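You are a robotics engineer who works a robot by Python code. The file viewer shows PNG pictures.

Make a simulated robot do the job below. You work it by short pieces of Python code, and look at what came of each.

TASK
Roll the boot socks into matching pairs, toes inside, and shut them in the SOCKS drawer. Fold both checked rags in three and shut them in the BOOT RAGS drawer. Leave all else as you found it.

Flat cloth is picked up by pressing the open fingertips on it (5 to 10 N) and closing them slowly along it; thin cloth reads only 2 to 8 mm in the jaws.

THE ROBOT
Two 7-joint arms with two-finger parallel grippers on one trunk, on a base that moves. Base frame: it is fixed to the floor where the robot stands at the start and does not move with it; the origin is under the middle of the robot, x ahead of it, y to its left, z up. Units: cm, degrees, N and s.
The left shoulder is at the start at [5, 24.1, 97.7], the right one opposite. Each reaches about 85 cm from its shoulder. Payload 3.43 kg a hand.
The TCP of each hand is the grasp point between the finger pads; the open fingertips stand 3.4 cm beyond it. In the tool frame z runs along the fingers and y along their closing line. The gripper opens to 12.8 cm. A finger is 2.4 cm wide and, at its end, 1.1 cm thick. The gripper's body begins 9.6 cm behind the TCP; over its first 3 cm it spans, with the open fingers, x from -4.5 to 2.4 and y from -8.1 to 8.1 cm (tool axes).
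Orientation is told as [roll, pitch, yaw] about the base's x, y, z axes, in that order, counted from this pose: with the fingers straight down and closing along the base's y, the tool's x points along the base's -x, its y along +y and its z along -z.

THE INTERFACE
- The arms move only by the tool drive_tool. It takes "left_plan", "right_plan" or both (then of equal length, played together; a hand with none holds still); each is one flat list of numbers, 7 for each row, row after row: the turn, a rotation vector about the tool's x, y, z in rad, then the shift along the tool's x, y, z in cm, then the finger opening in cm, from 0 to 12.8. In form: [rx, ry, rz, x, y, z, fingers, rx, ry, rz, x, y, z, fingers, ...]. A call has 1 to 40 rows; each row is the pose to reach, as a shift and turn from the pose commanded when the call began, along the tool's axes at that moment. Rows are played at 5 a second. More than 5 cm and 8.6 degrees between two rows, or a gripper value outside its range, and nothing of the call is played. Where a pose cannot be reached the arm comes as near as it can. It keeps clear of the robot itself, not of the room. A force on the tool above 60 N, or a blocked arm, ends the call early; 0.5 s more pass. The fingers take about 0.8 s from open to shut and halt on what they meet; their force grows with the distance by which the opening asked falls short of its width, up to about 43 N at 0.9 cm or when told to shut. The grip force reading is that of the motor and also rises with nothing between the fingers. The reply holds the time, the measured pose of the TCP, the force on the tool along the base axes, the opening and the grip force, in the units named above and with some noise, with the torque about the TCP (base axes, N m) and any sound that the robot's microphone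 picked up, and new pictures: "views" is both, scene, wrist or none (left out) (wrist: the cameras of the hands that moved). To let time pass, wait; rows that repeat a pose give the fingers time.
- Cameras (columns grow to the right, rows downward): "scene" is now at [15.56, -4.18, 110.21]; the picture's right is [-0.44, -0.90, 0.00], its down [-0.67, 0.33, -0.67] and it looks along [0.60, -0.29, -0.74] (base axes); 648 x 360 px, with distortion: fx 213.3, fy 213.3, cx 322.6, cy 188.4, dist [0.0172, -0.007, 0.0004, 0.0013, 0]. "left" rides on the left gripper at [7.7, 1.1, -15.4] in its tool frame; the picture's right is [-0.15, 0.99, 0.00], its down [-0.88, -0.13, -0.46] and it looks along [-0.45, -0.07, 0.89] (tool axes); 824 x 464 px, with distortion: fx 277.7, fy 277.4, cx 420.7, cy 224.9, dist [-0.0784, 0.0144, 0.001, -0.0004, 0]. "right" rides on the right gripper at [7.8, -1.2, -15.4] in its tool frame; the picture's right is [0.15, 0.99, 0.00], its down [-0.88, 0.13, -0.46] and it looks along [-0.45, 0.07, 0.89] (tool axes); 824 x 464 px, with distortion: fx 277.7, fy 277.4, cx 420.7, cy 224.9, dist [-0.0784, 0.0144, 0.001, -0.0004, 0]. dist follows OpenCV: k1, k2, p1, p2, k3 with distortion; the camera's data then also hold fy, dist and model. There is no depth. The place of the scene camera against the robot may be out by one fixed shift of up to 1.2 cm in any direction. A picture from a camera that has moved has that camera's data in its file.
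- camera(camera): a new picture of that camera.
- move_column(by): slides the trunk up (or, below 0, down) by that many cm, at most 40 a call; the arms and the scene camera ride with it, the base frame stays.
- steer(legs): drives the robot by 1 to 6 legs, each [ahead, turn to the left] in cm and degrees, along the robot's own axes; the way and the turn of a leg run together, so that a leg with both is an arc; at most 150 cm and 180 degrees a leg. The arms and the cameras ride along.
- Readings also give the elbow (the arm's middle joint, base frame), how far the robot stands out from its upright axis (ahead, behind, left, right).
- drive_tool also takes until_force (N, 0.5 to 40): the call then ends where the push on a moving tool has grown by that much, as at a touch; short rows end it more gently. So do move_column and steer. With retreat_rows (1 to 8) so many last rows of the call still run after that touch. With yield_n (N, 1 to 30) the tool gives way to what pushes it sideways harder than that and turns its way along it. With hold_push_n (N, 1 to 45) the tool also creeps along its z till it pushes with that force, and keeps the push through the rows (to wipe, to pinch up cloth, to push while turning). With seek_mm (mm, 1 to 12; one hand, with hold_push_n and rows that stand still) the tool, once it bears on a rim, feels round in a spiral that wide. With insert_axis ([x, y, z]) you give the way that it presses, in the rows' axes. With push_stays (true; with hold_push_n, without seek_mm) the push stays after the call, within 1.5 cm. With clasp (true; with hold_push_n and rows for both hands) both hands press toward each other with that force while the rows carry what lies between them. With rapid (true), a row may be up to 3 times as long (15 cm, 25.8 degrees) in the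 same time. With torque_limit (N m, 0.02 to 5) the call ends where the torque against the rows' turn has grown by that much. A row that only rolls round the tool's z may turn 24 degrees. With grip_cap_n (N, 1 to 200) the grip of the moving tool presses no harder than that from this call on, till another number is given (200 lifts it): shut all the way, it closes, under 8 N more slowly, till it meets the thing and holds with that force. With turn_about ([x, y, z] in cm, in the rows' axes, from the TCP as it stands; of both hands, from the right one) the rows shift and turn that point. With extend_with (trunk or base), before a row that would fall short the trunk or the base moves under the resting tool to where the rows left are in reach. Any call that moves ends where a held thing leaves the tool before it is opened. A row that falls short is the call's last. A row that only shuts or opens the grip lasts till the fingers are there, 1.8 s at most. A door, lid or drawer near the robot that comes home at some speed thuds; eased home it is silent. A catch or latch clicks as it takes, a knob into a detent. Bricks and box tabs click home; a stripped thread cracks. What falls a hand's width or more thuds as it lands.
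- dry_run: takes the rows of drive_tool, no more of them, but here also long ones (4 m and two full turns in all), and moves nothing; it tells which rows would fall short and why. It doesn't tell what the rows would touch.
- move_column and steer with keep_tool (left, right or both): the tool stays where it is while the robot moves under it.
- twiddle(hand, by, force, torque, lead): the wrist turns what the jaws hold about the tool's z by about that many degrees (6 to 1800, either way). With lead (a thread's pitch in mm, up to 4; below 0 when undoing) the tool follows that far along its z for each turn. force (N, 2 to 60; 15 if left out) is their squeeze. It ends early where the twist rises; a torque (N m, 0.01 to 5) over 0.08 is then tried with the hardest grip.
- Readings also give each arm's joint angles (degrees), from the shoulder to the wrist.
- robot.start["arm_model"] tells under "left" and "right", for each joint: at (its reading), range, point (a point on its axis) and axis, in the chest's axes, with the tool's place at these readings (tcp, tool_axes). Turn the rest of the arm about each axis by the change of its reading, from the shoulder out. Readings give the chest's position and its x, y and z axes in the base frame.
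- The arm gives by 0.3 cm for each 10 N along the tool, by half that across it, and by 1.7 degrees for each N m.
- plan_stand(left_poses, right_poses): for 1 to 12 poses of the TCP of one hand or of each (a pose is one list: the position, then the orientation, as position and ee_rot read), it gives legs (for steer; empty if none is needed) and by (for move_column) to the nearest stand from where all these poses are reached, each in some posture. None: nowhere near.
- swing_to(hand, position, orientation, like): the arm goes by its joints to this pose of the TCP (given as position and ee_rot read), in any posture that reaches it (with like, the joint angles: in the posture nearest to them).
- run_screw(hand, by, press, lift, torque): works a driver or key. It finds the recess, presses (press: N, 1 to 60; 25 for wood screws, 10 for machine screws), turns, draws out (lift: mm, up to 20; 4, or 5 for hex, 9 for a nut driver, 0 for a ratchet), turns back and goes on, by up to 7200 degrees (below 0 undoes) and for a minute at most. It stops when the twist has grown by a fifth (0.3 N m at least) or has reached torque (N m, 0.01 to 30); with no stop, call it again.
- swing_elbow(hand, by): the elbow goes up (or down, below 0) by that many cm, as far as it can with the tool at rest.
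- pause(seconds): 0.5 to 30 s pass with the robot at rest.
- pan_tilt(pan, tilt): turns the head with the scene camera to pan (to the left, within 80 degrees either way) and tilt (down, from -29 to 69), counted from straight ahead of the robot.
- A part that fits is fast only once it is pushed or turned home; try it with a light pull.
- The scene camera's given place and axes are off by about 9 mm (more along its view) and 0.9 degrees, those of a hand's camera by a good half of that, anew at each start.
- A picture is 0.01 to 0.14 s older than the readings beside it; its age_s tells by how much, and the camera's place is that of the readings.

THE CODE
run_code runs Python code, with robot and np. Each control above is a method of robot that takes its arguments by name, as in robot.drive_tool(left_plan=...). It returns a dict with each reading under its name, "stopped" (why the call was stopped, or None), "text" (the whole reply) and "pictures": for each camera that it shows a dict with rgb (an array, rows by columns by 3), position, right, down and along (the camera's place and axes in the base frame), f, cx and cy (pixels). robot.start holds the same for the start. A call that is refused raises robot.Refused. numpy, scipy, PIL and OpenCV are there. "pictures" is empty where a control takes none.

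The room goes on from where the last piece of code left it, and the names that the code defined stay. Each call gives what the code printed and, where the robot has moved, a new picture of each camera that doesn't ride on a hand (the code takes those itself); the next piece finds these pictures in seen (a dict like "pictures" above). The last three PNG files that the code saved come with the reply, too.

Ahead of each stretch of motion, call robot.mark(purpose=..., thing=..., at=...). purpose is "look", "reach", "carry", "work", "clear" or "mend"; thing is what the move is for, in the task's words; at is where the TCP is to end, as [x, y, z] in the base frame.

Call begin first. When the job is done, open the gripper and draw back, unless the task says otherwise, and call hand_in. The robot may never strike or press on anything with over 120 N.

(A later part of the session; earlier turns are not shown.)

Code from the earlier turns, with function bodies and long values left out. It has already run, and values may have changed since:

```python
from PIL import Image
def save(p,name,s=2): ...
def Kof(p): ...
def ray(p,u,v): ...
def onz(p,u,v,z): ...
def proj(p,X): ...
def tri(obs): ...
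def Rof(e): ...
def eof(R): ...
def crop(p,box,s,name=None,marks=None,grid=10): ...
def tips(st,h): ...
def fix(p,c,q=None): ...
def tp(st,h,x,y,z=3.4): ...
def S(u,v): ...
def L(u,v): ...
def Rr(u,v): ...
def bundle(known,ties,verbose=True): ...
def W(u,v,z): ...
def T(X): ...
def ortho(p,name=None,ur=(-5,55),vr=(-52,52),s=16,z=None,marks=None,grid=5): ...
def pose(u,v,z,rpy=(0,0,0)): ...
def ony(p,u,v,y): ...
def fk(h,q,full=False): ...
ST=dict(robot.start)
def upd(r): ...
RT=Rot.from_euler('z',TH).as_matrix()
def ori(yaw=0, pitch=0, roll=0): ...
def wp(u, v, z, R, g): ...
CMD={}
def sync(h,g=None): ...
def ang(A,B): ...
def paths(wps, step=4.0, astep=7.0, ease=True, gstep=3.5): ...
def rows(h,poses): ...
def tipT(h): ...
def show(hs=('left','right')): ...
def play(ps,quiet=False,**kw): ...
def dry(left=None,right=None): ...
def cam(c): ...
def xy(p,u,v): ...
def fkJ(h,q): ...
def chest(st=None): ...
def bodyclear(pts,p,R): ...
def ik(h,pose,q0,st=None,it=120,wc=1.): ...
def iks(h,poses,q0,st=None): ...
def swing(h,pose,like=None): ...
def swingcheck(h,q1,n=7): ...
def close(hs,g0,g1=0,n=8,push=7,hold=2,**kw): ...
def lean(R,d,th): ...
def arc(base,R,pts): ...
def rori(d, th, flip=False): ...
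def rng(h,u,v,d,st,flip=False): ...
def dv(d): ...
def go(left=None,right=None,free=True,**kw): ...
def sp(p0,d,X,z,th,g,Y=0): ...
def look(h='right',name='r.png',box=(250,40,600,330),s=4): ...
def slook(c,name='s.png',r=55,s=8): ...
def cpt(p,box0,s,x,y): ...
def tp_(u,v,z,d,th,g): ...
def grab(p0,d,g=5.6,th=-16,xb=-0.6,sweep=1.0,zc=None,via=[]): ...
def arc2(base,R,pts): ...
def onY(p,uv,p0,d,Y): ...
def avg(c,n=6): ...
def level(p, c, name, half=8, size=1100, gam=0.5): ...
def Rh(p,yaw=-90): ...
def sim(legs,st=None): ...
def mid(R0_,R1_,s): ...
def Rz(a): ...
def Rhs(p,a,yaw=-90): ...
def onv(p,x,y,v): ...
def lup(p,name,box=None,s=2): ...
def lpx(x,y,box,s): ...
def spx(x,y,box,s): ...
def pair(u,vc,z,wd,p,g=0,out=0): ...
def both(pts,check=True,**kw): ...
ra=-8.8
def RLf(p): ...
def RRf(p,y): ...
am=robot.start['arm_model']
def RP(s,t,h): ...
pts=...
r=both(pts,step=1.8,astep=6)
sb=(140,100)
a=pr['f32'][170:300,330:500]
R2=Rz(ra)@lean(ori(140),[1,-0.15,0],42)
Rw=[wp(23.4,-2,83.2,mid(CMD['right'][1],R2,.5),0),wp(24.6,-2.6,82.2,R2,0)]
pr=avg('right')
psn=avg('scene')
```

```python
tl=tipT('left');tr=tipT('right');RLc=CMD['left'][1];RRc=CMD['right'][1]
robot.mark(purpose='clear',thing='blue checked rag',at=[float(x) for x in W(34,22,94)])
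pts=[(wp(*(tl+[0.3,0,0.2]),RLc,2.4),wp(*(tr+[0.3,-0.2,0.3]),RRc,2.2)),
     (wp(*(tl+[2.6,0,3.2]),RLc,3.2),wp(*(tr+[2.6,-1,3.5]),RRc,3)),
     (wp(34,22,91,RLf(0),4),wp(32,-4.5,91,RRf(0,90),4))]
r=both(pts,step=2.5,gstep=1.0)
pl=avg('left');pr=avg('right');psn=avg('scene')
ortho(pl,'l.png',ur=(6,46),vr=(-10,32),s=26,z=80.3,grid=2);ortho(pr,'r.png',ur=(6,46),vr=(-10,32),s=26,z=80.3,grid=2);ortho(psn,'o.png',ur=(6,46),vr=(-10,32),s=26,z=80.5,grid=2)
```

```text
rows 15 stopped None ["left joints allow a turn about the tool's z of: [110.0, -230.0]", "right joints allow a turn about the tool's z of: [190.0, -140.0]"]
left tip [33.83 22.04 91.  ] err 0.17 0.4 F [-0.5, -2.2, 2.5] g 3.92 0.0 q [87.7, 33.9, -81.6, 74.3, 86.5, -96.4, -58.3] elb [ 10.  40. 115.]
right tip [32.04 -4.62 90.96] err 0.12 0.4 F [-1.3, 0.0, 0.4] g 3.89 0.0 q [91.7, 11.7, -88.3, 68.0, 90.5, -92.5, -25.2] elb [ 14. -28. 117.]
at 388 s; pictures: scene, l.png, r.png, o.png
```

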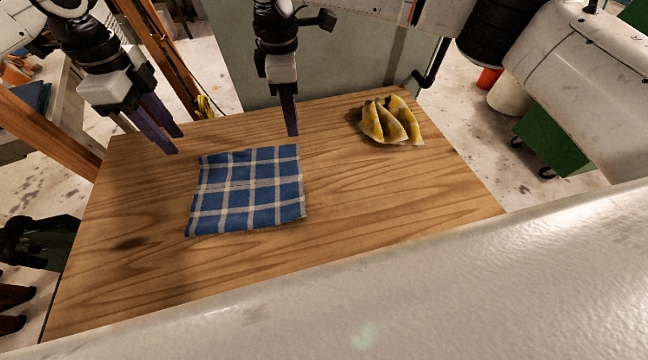

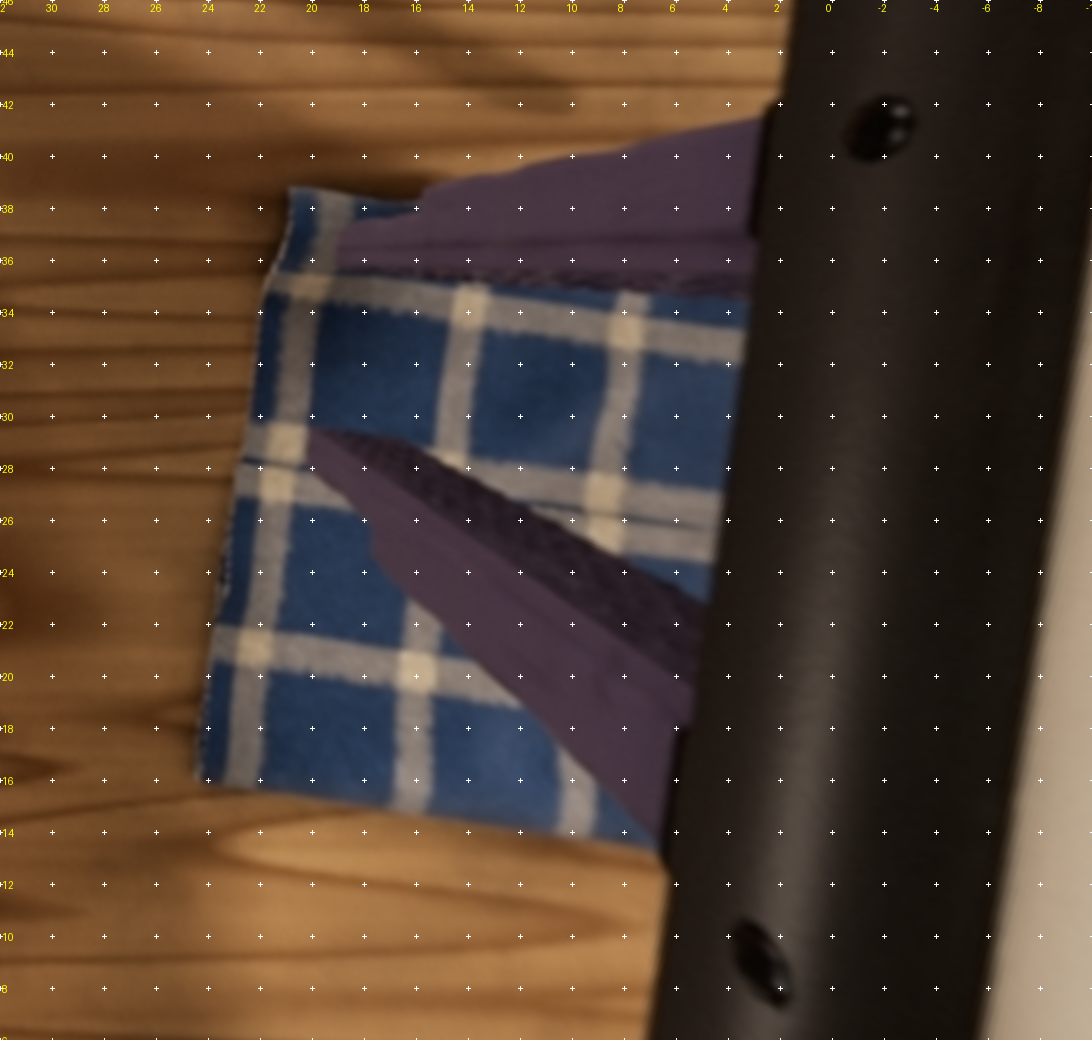

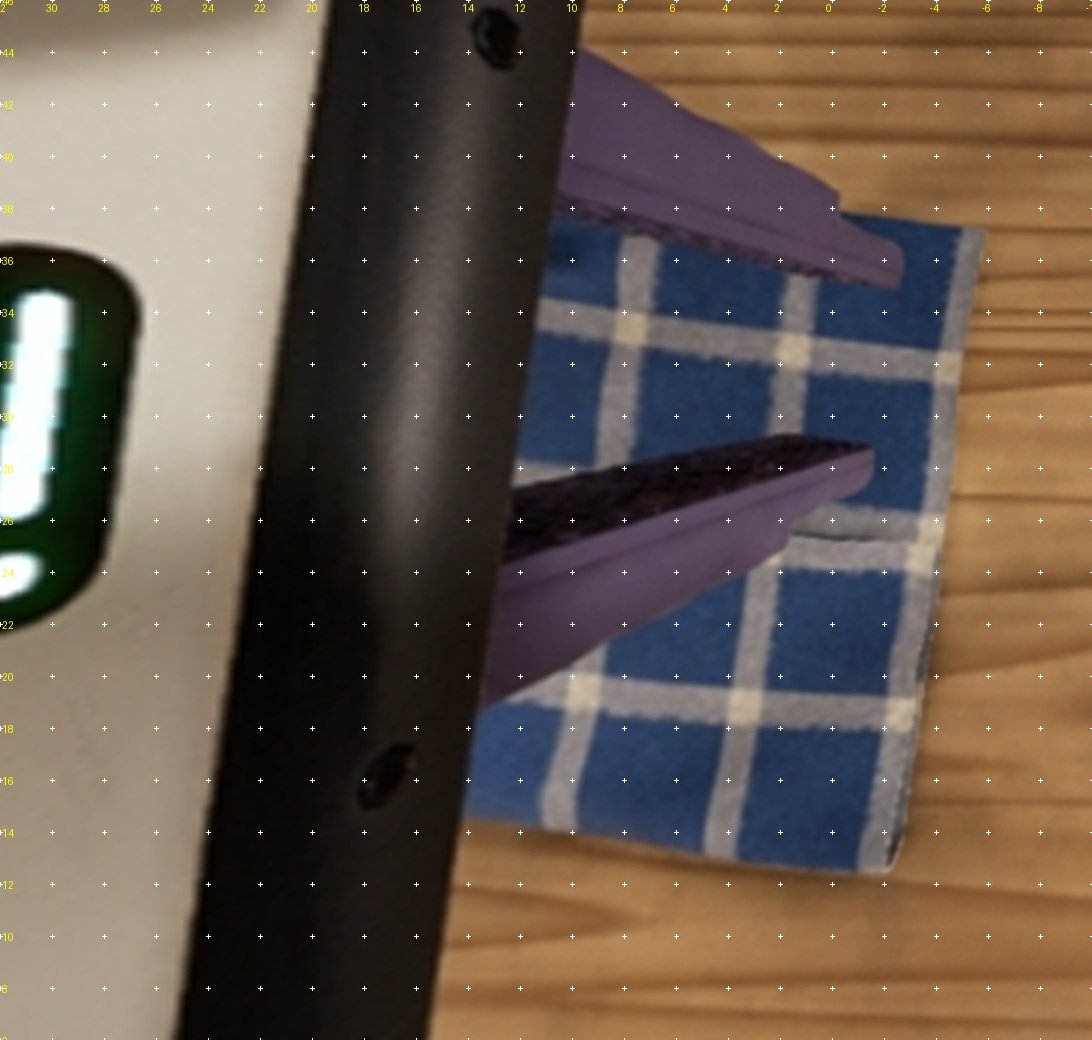

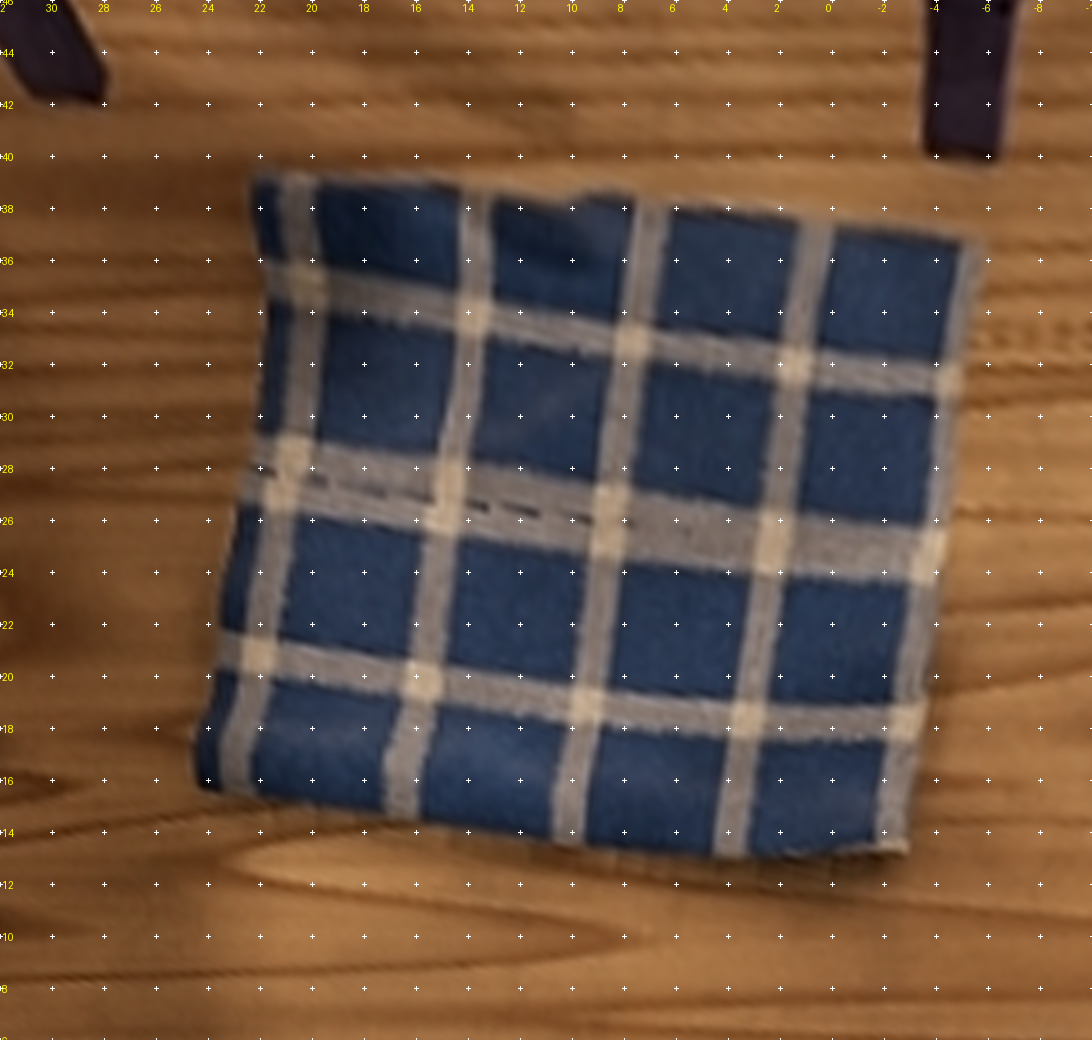

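```python
def br(p,box,s,name,g=.6,mx=200):
    a=p.get('f32',p['rgb'].astype('f4'))[box[1]:box[3],box[0]:box[2]];Image.fromarray((np.clip(a/mx,0,1)**g*255).astype('u1')).resize(((box[2]-box[0])*s,(box[3]-box[1])*s),Image.BICUBIC).save(name)
br(pl,(400,140,540,260),8,'l.png');br(psn,(180,135,260,185),14,'s.png')
```

```text
at 388 s; pictures: l.png, s.png
```

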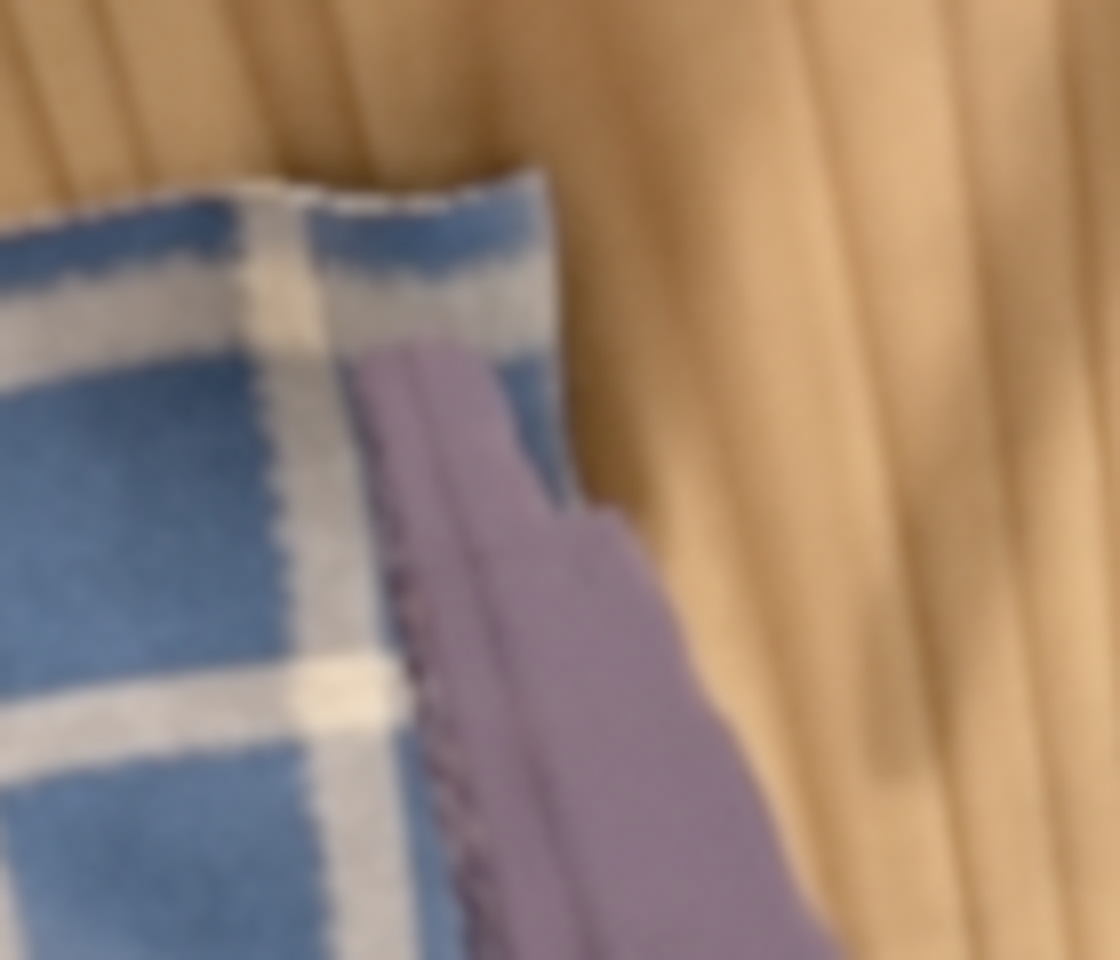

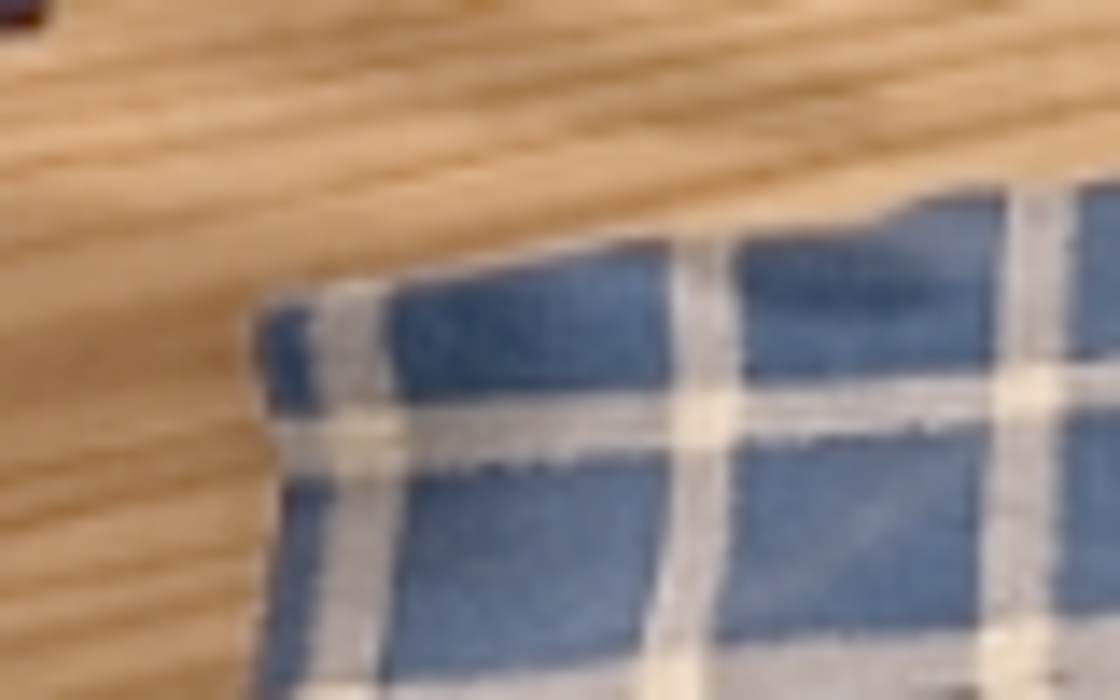

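```python
RLp=Rz(-7)@Rh(0,-90);RRp=Rz(-6)@Rh(0,90)
cl=np.array([38.7,19.9]);cr=np.array([36.2,-4.1])
pts=[(wp(*(cl-[.6,-.3]),85,RLp,3.6),wp(*(cr-[.6,0]),85,RRp,3.6)),(wp(*cl,80.3,RLp,3.6),wp(*cr,80.3,RRp,3.6))]
robot.mark(purpose='reach',thing='blue checked rag',at=[float(x) for x in pts[-1][0][0]])
sync('left');sync('right')
r=both(pts,step=2.5)
look('left','l.png',box=(320,110,540,260),s=5);look('right','r.png',box=(320,110,540,260),s=5)
```

```text
rows 7 stopped None ["left joints allow a turn about the tool's z of: [100.0, -240.0]", "right joints allow a turn about the tool's z of: [210.0, -130.0]"]
left tip [38.7  19.99 80.29] err 0.08 0.2 F [1.7, -3.4, 0.1] g 3.62 0.0 q [78.6, 21.4, -83.7, 52.7, 80.1, -85.2, -65.6] elb [ 12.  34. 110.]
right tip [36.17 -4.02 80.25] err 0.09 0.4 F [-0.4, 0.1, 1.0] g 3.59 0.1 q [81.9, 2.8, -92.2, 47.0, 86.1, -82.4, -39.4] elb [ 14. -24. 111.]
at 390 s; pictures: scene, l.png, r.png
```

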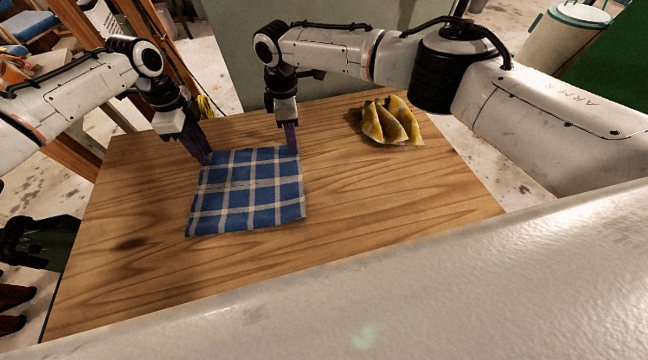

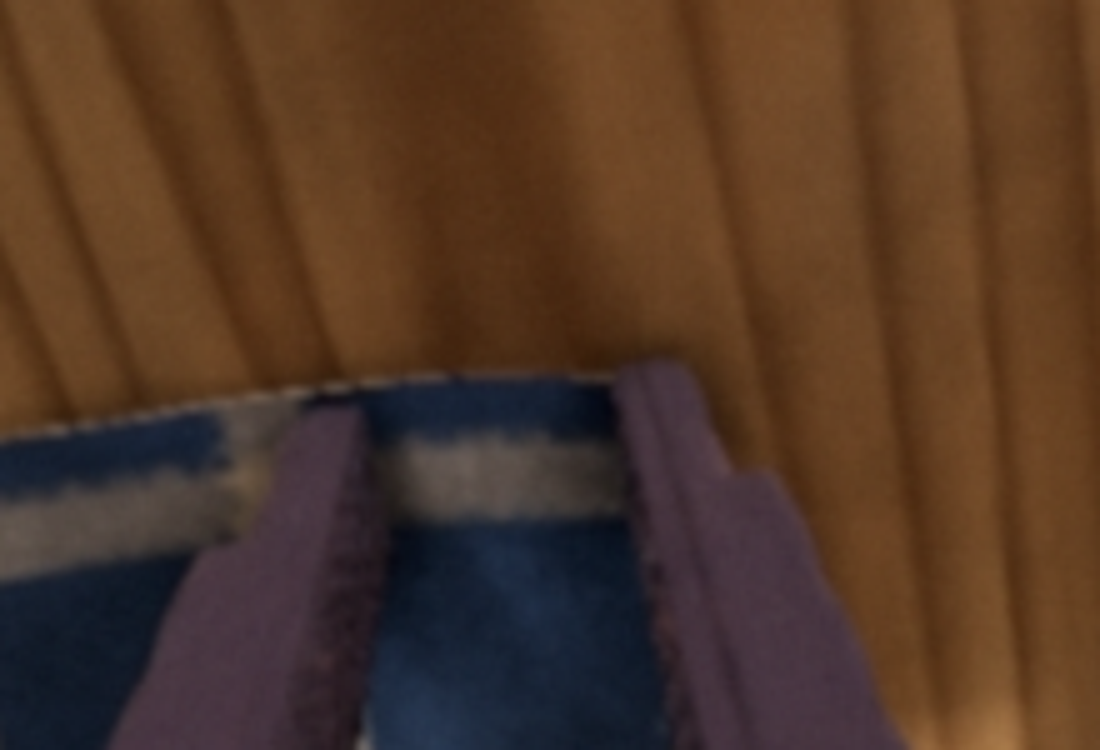

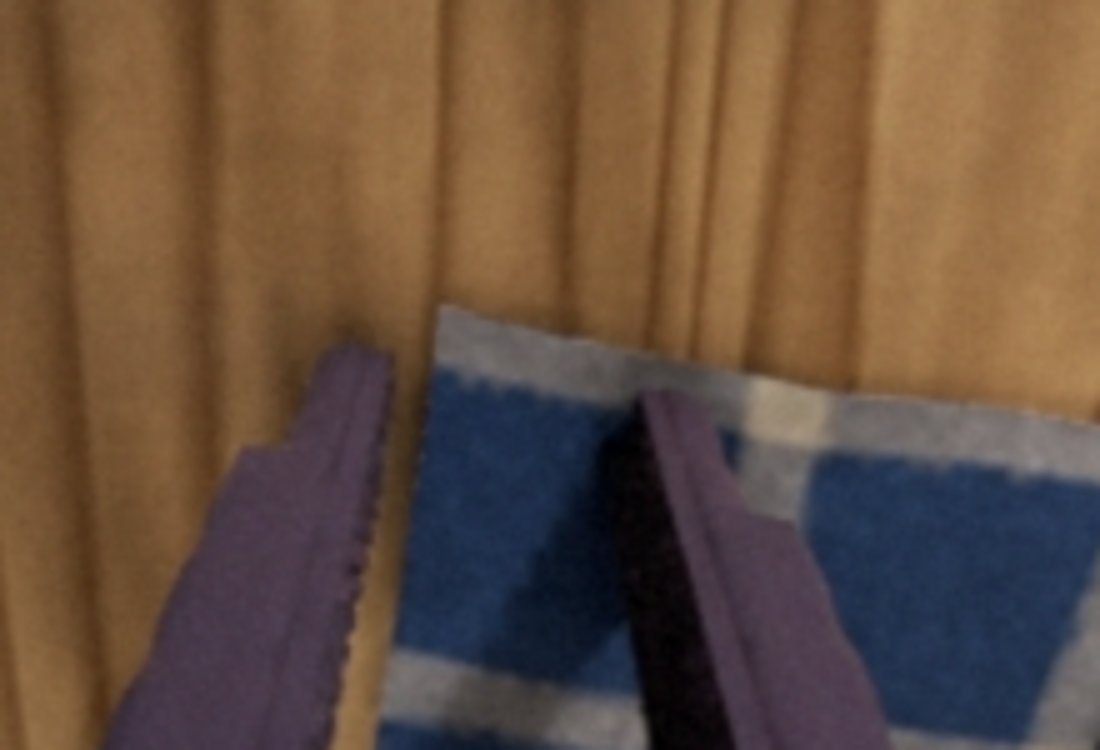

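```python
def close2(hs,g0,shift=(0,0,0),n=6,push=7,pre=1,hold=1):
    ps={}
    for h in hs:
        p,R,_=CMD[h];d=RT@np.array(shift[h] if isinstance(shift,dict) else shift,float)
        ps[h]=[(p,R,g0)]*pre+[(p+d*k/n,R,g0*(1-k/n)) for k in range(1,n+1)]+[(p+d,R,0)]*hold
    return play(ps,hold_push_n=push)
r=close2(['left','right'],3.6,(-1.0,0.12,0))
look('left','l.png',box=(320,110,540,260),s=5);look('right','r.png',box=(320,110,540,260),s=5);psn=avg('scene');crop(psn,(160,110,330,250),7,'s.png',grid=None)
```

```text
rows 8 stopped None ["left joints allow a turn about the tool's z of: [100.0, -240.0]", "right joints allow a turn about the tool's z of: [210.0, -130.0]"]
left tip [37.89 19.97 80.17] err 0.22 0.3 F [1.9, -3.7, 7.2] g 0.19 37.0 q [78.0, 23.3, -83.6, 56.4, 79.7, -85.1, -63.9] elb [ 12.  35. 110.]
right tip [35.23 -3.86 80.12] err 0.21 0.5 F [2.1, -0.2, 6.7] g 0.24 42.6 q [81.5, 4.5, -92.1, 51.1, 85.6, -82.3, -37.0] elb [ 14. -24. 111.]
at 392 s; pictures: scene, l.png, r.png, s.png
```

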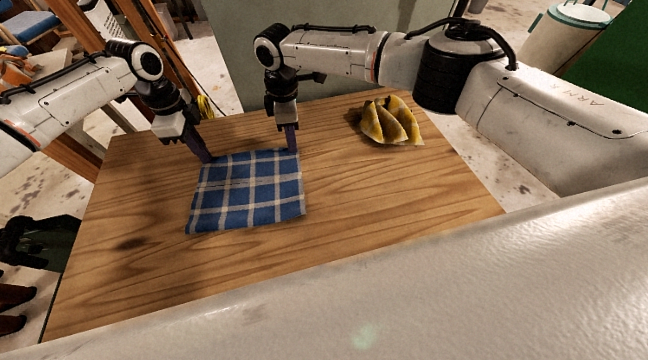

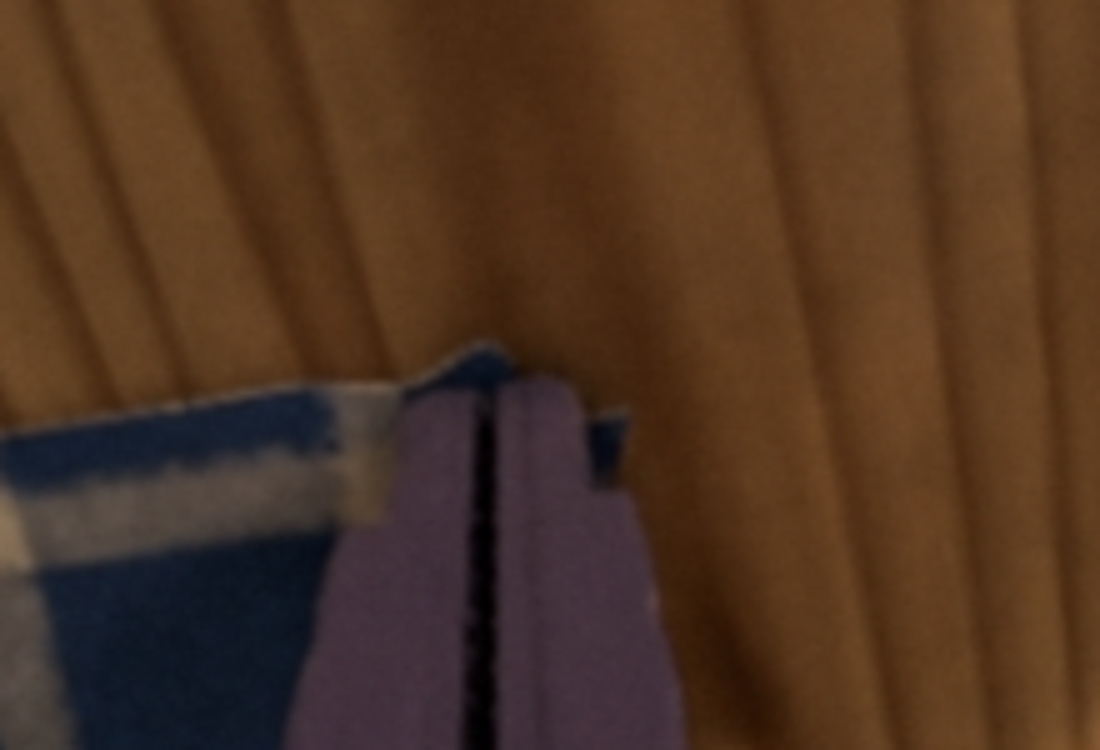

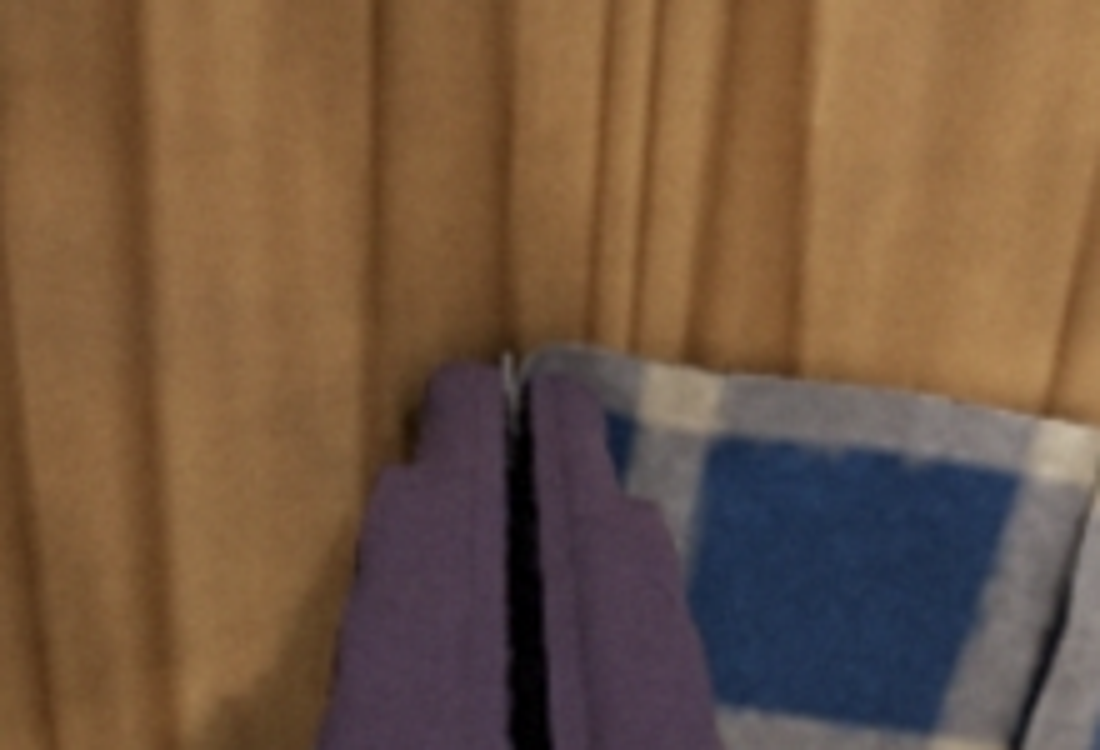

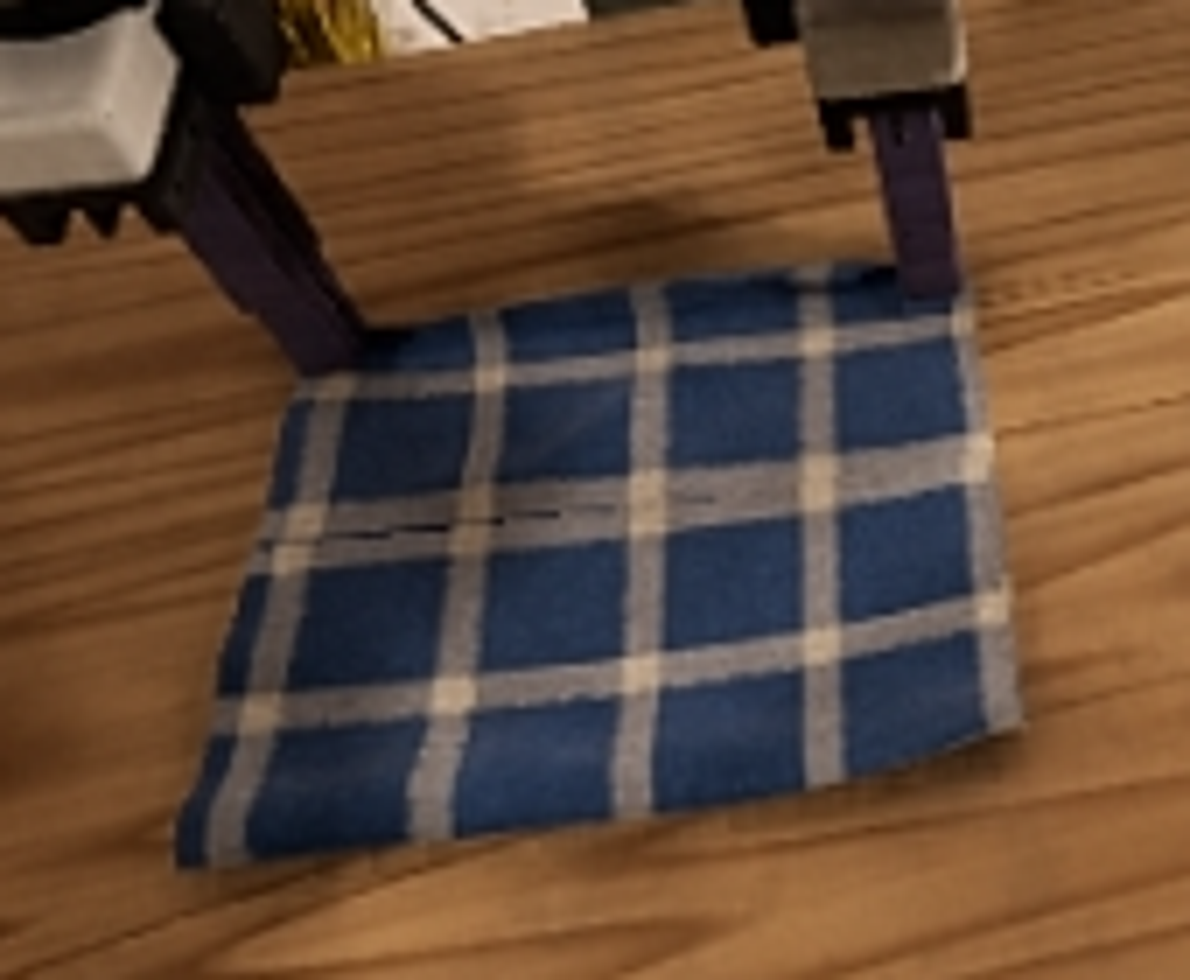

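```python
ortho(psn,'o0.png',ur=(6,46),vr=(-10,32),s=26,z=80.4,grid=2)
sync('left',0);sync('right',0);tl=tipT('left');tr=tipT('right')
ra=-7.5;e_=np.array([np.cos(np.radians(ra)),np.sin(np.radians(ra))]);n_=np.array([-e_[1],e_[0]])
def arcp(t,rad,phi,hend=2.3):
    x=rad*(1-np.cos(np.radians(phi)));h=rad*.88*np.sin(np.radians(phi))+hend*phi/180
    return (*(t[:2]-x*e_),80.2+h)
pts=[]
for phi,pL,oL,pR in[(30,0,0,0),(65,3,2,4),(100,10,6,13),(135,20,10,26),(172,29,13,37)]:
    k=.25*min(phi/65,1)
    pts.append((wp(*arcp(tl-np.r_[n_*k,0],8.55,phi,1.3),Rz(ra)@(Rhs(pL,-oL,-90) if oL else Rh(pL,-90)),0),wp(*arcp(tr+np.r_[n_*k,0],8.8,phi,1.5),Rz(ra)@Rh(pR,90),0)))
print(arcp(tl,8.55,172,1.3),arcp(tr,8.8,172,1.5))
iks('left',[a for a,b in pts],np.array(ST['left_joint angles']))
robot.mark(purpose='work',thing='blue checked rag',at=[float(x) for x in pts[-1][0][0]])
r=both(pts,step=2.2,astep=6)
if r:
    pl=avg('left');pr=avg('right');psn=avg('scene')
    look('left','l.png',box=(300,90,600,280),s=4);look('right','r.png',box=(240,90,540,280),s=4);ortho(psn,'o.png',ur=(6,46),vr=(-10,32),s=26,z=81,grid=2)
```

```text
(np.float64(21.018797906775934), np.float64(22.187892688741705), np.float64(82.48936063384576)) (np.float64(17.868354783233578), np.float64(-1.5695090405529277), np.float64(82.71108982716808))
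left [ 87.  26. -94.  63.  90. -84. -61.] err 0.0 0.0 body 16.4 elb [ 12.  36. 114.]
left [ 91.  37. -94.  81.  91. -83. -53.] err 0.0 0.0 body 18.7 elb [  9.  41. 116.]
left [ 87.  51. -88. 104.  85. -79. -45.] err 0.0 0.0 body 21.6 elb [  4.  47. 115.]
left [ 72.  65. -78. 123.  72. -70. -40.] err 0.0 0.0 body 23.8 elb [ -3.  52. 112.]
left [ 50.  74. -70. 132.  55. -55. -38.] err 0.0 0.0 body 21.7 elb [ -9.  54. 110.]
rows 14 stopped None ["left joints allow a turn about the tool's z of: [140.0, -210.0]", "right joints allow a turn about the tool's z of: [160.0, -170.0]"]
left tip [20.78 22.07 82.14] err 0.4 0.4 F [1.0, -2.6, 1.6] g 0.19 37.4 q [60.1, 74.9, -81.4, 131.8, 54.4, -52.5, -36.0] elb [ -8.  54. 111.]
right tip [17.79 -1.43 82.42] err 0.31 0.4 F [-0.1, -1.2, 0.7] g 0.24 42.7 q [85.7, 6.3, -111.0, 121.8, 45.4, -96.9, 37.8] elb [ 14. -25. 113.]
at 395 s; pictures: scene, l.png, r.png, o.png
```

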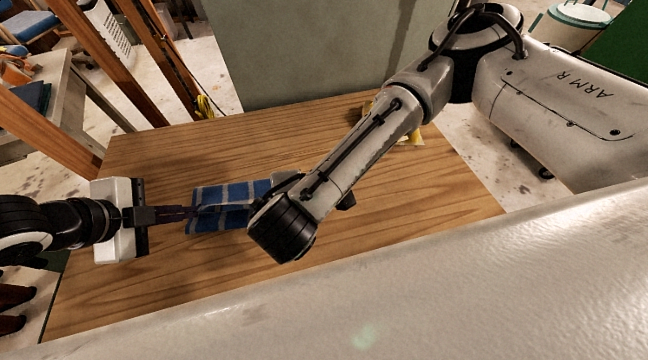

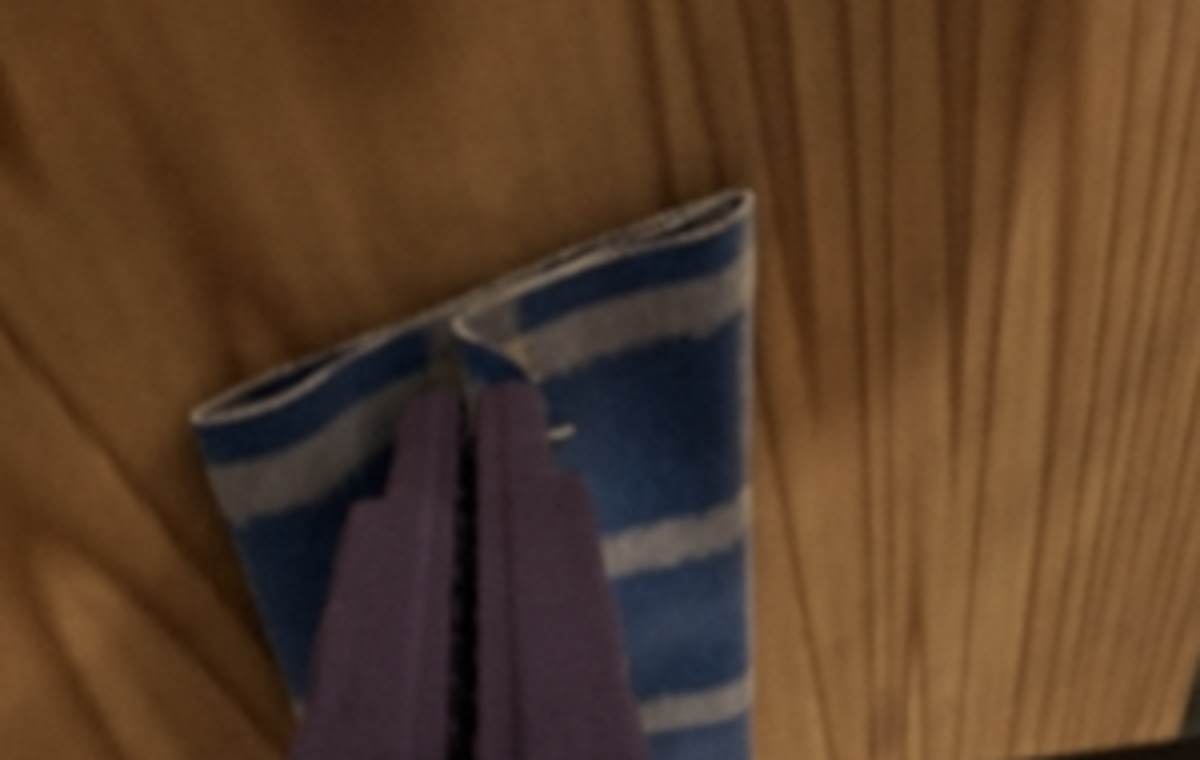

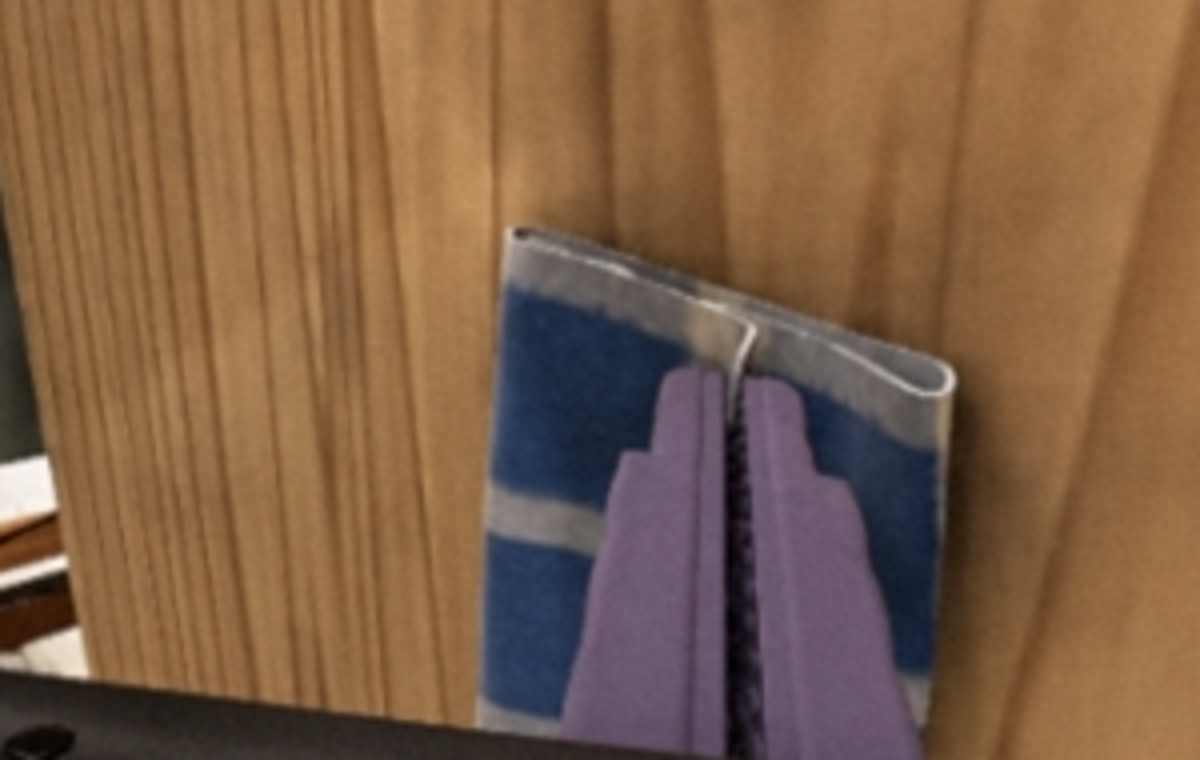

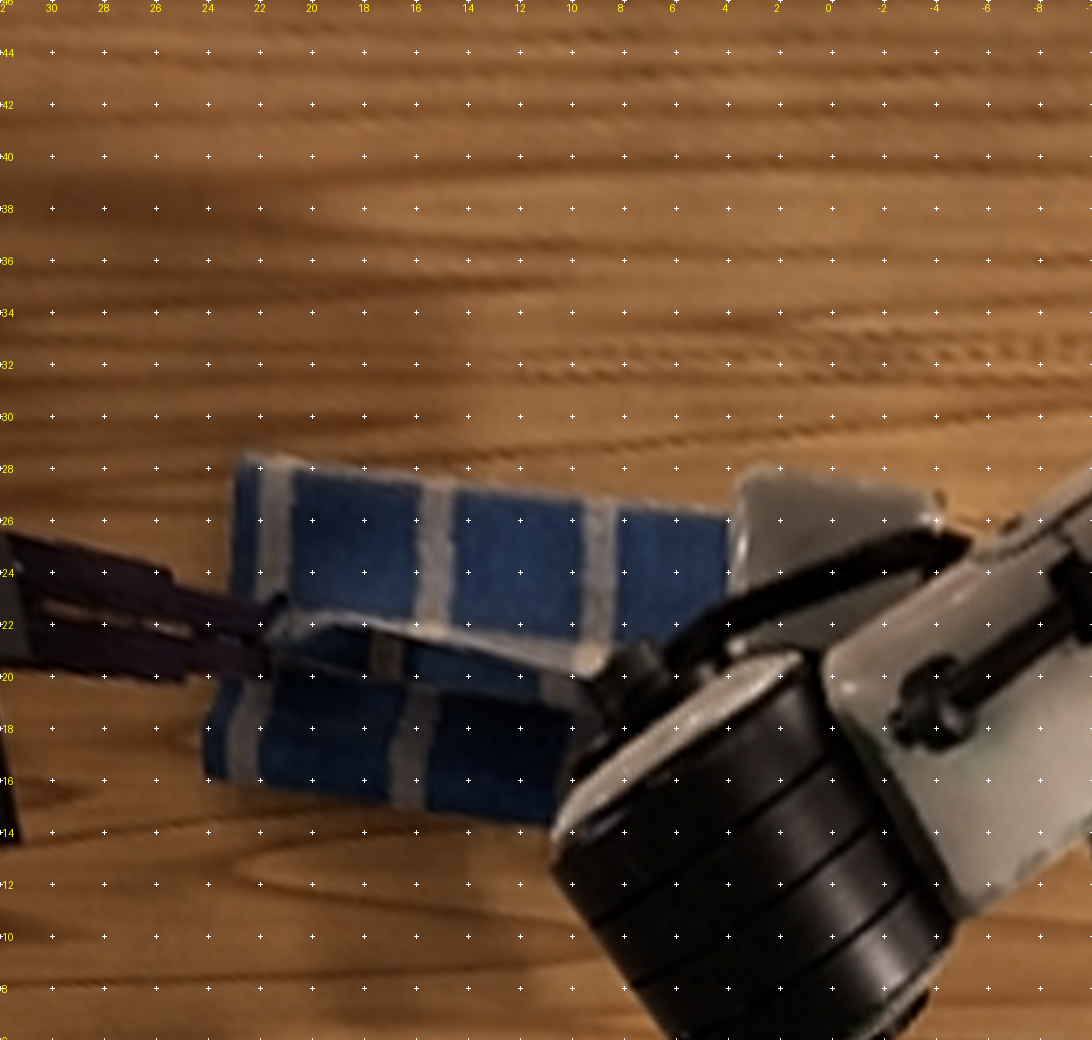

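```python
tl=tipT('left');tr=tipT('right');E3=np.r_[e_,0]
pts=[]
for x,dz,g_,pL,pR in[(1.3,-0.2,0,28,38),(2.2,0.2,1.5,25,36),(5.5,0.7,1.7,14,28),(7.5,5,3,6,18)]:
    pts.append((wp(*(tl-x*E3+[0,0,dz]),Rz(ra)@Rhs(pL,-14,-90),g_),wp(*(tr-x*E3+[0,0,dz]),Rz(ra)@Rh(pR,90),g_)))
r=both(pts,step=1.5,gstep=.7)
if r:
    pl=avg('left');pr=avg('right');psn=avg('scene')
    look('left','l.png',box=(340,90,640,280),s=4);look('right','r.png',box=(200,90,500,280),s=4);crop(psn,(160,130,340,260),7,'s.png',grid=None)
```

```text
rows 10 stopped None ["left joints allow a turn about the tool's z of: [130.0, -210.0]", "right joints allow a turn about the tool's z of: [140.0, -210.0]"]
left tip [13.2  23.12 86.87] err 0.31 0.4 F [1.5, -1.9, 2.5] g 2.89 0.0 q [70.2, 74.2, -74.4, 130.7, 88.8, -76.7, -42.6] elb [ -7.  54. 113.]
right tip [10.29 -0.6  87.12] err 0.35 0.1 F [-0.4, -0.2, -1.0] g 2.86 0.0 q [85.9, 9.6, -93.3, 126.2, 69.4, -99.2, 32.9] elb [ 14. -27. 113.]
at 398 s; pictures: scene, l.png, r.png, s.png
```

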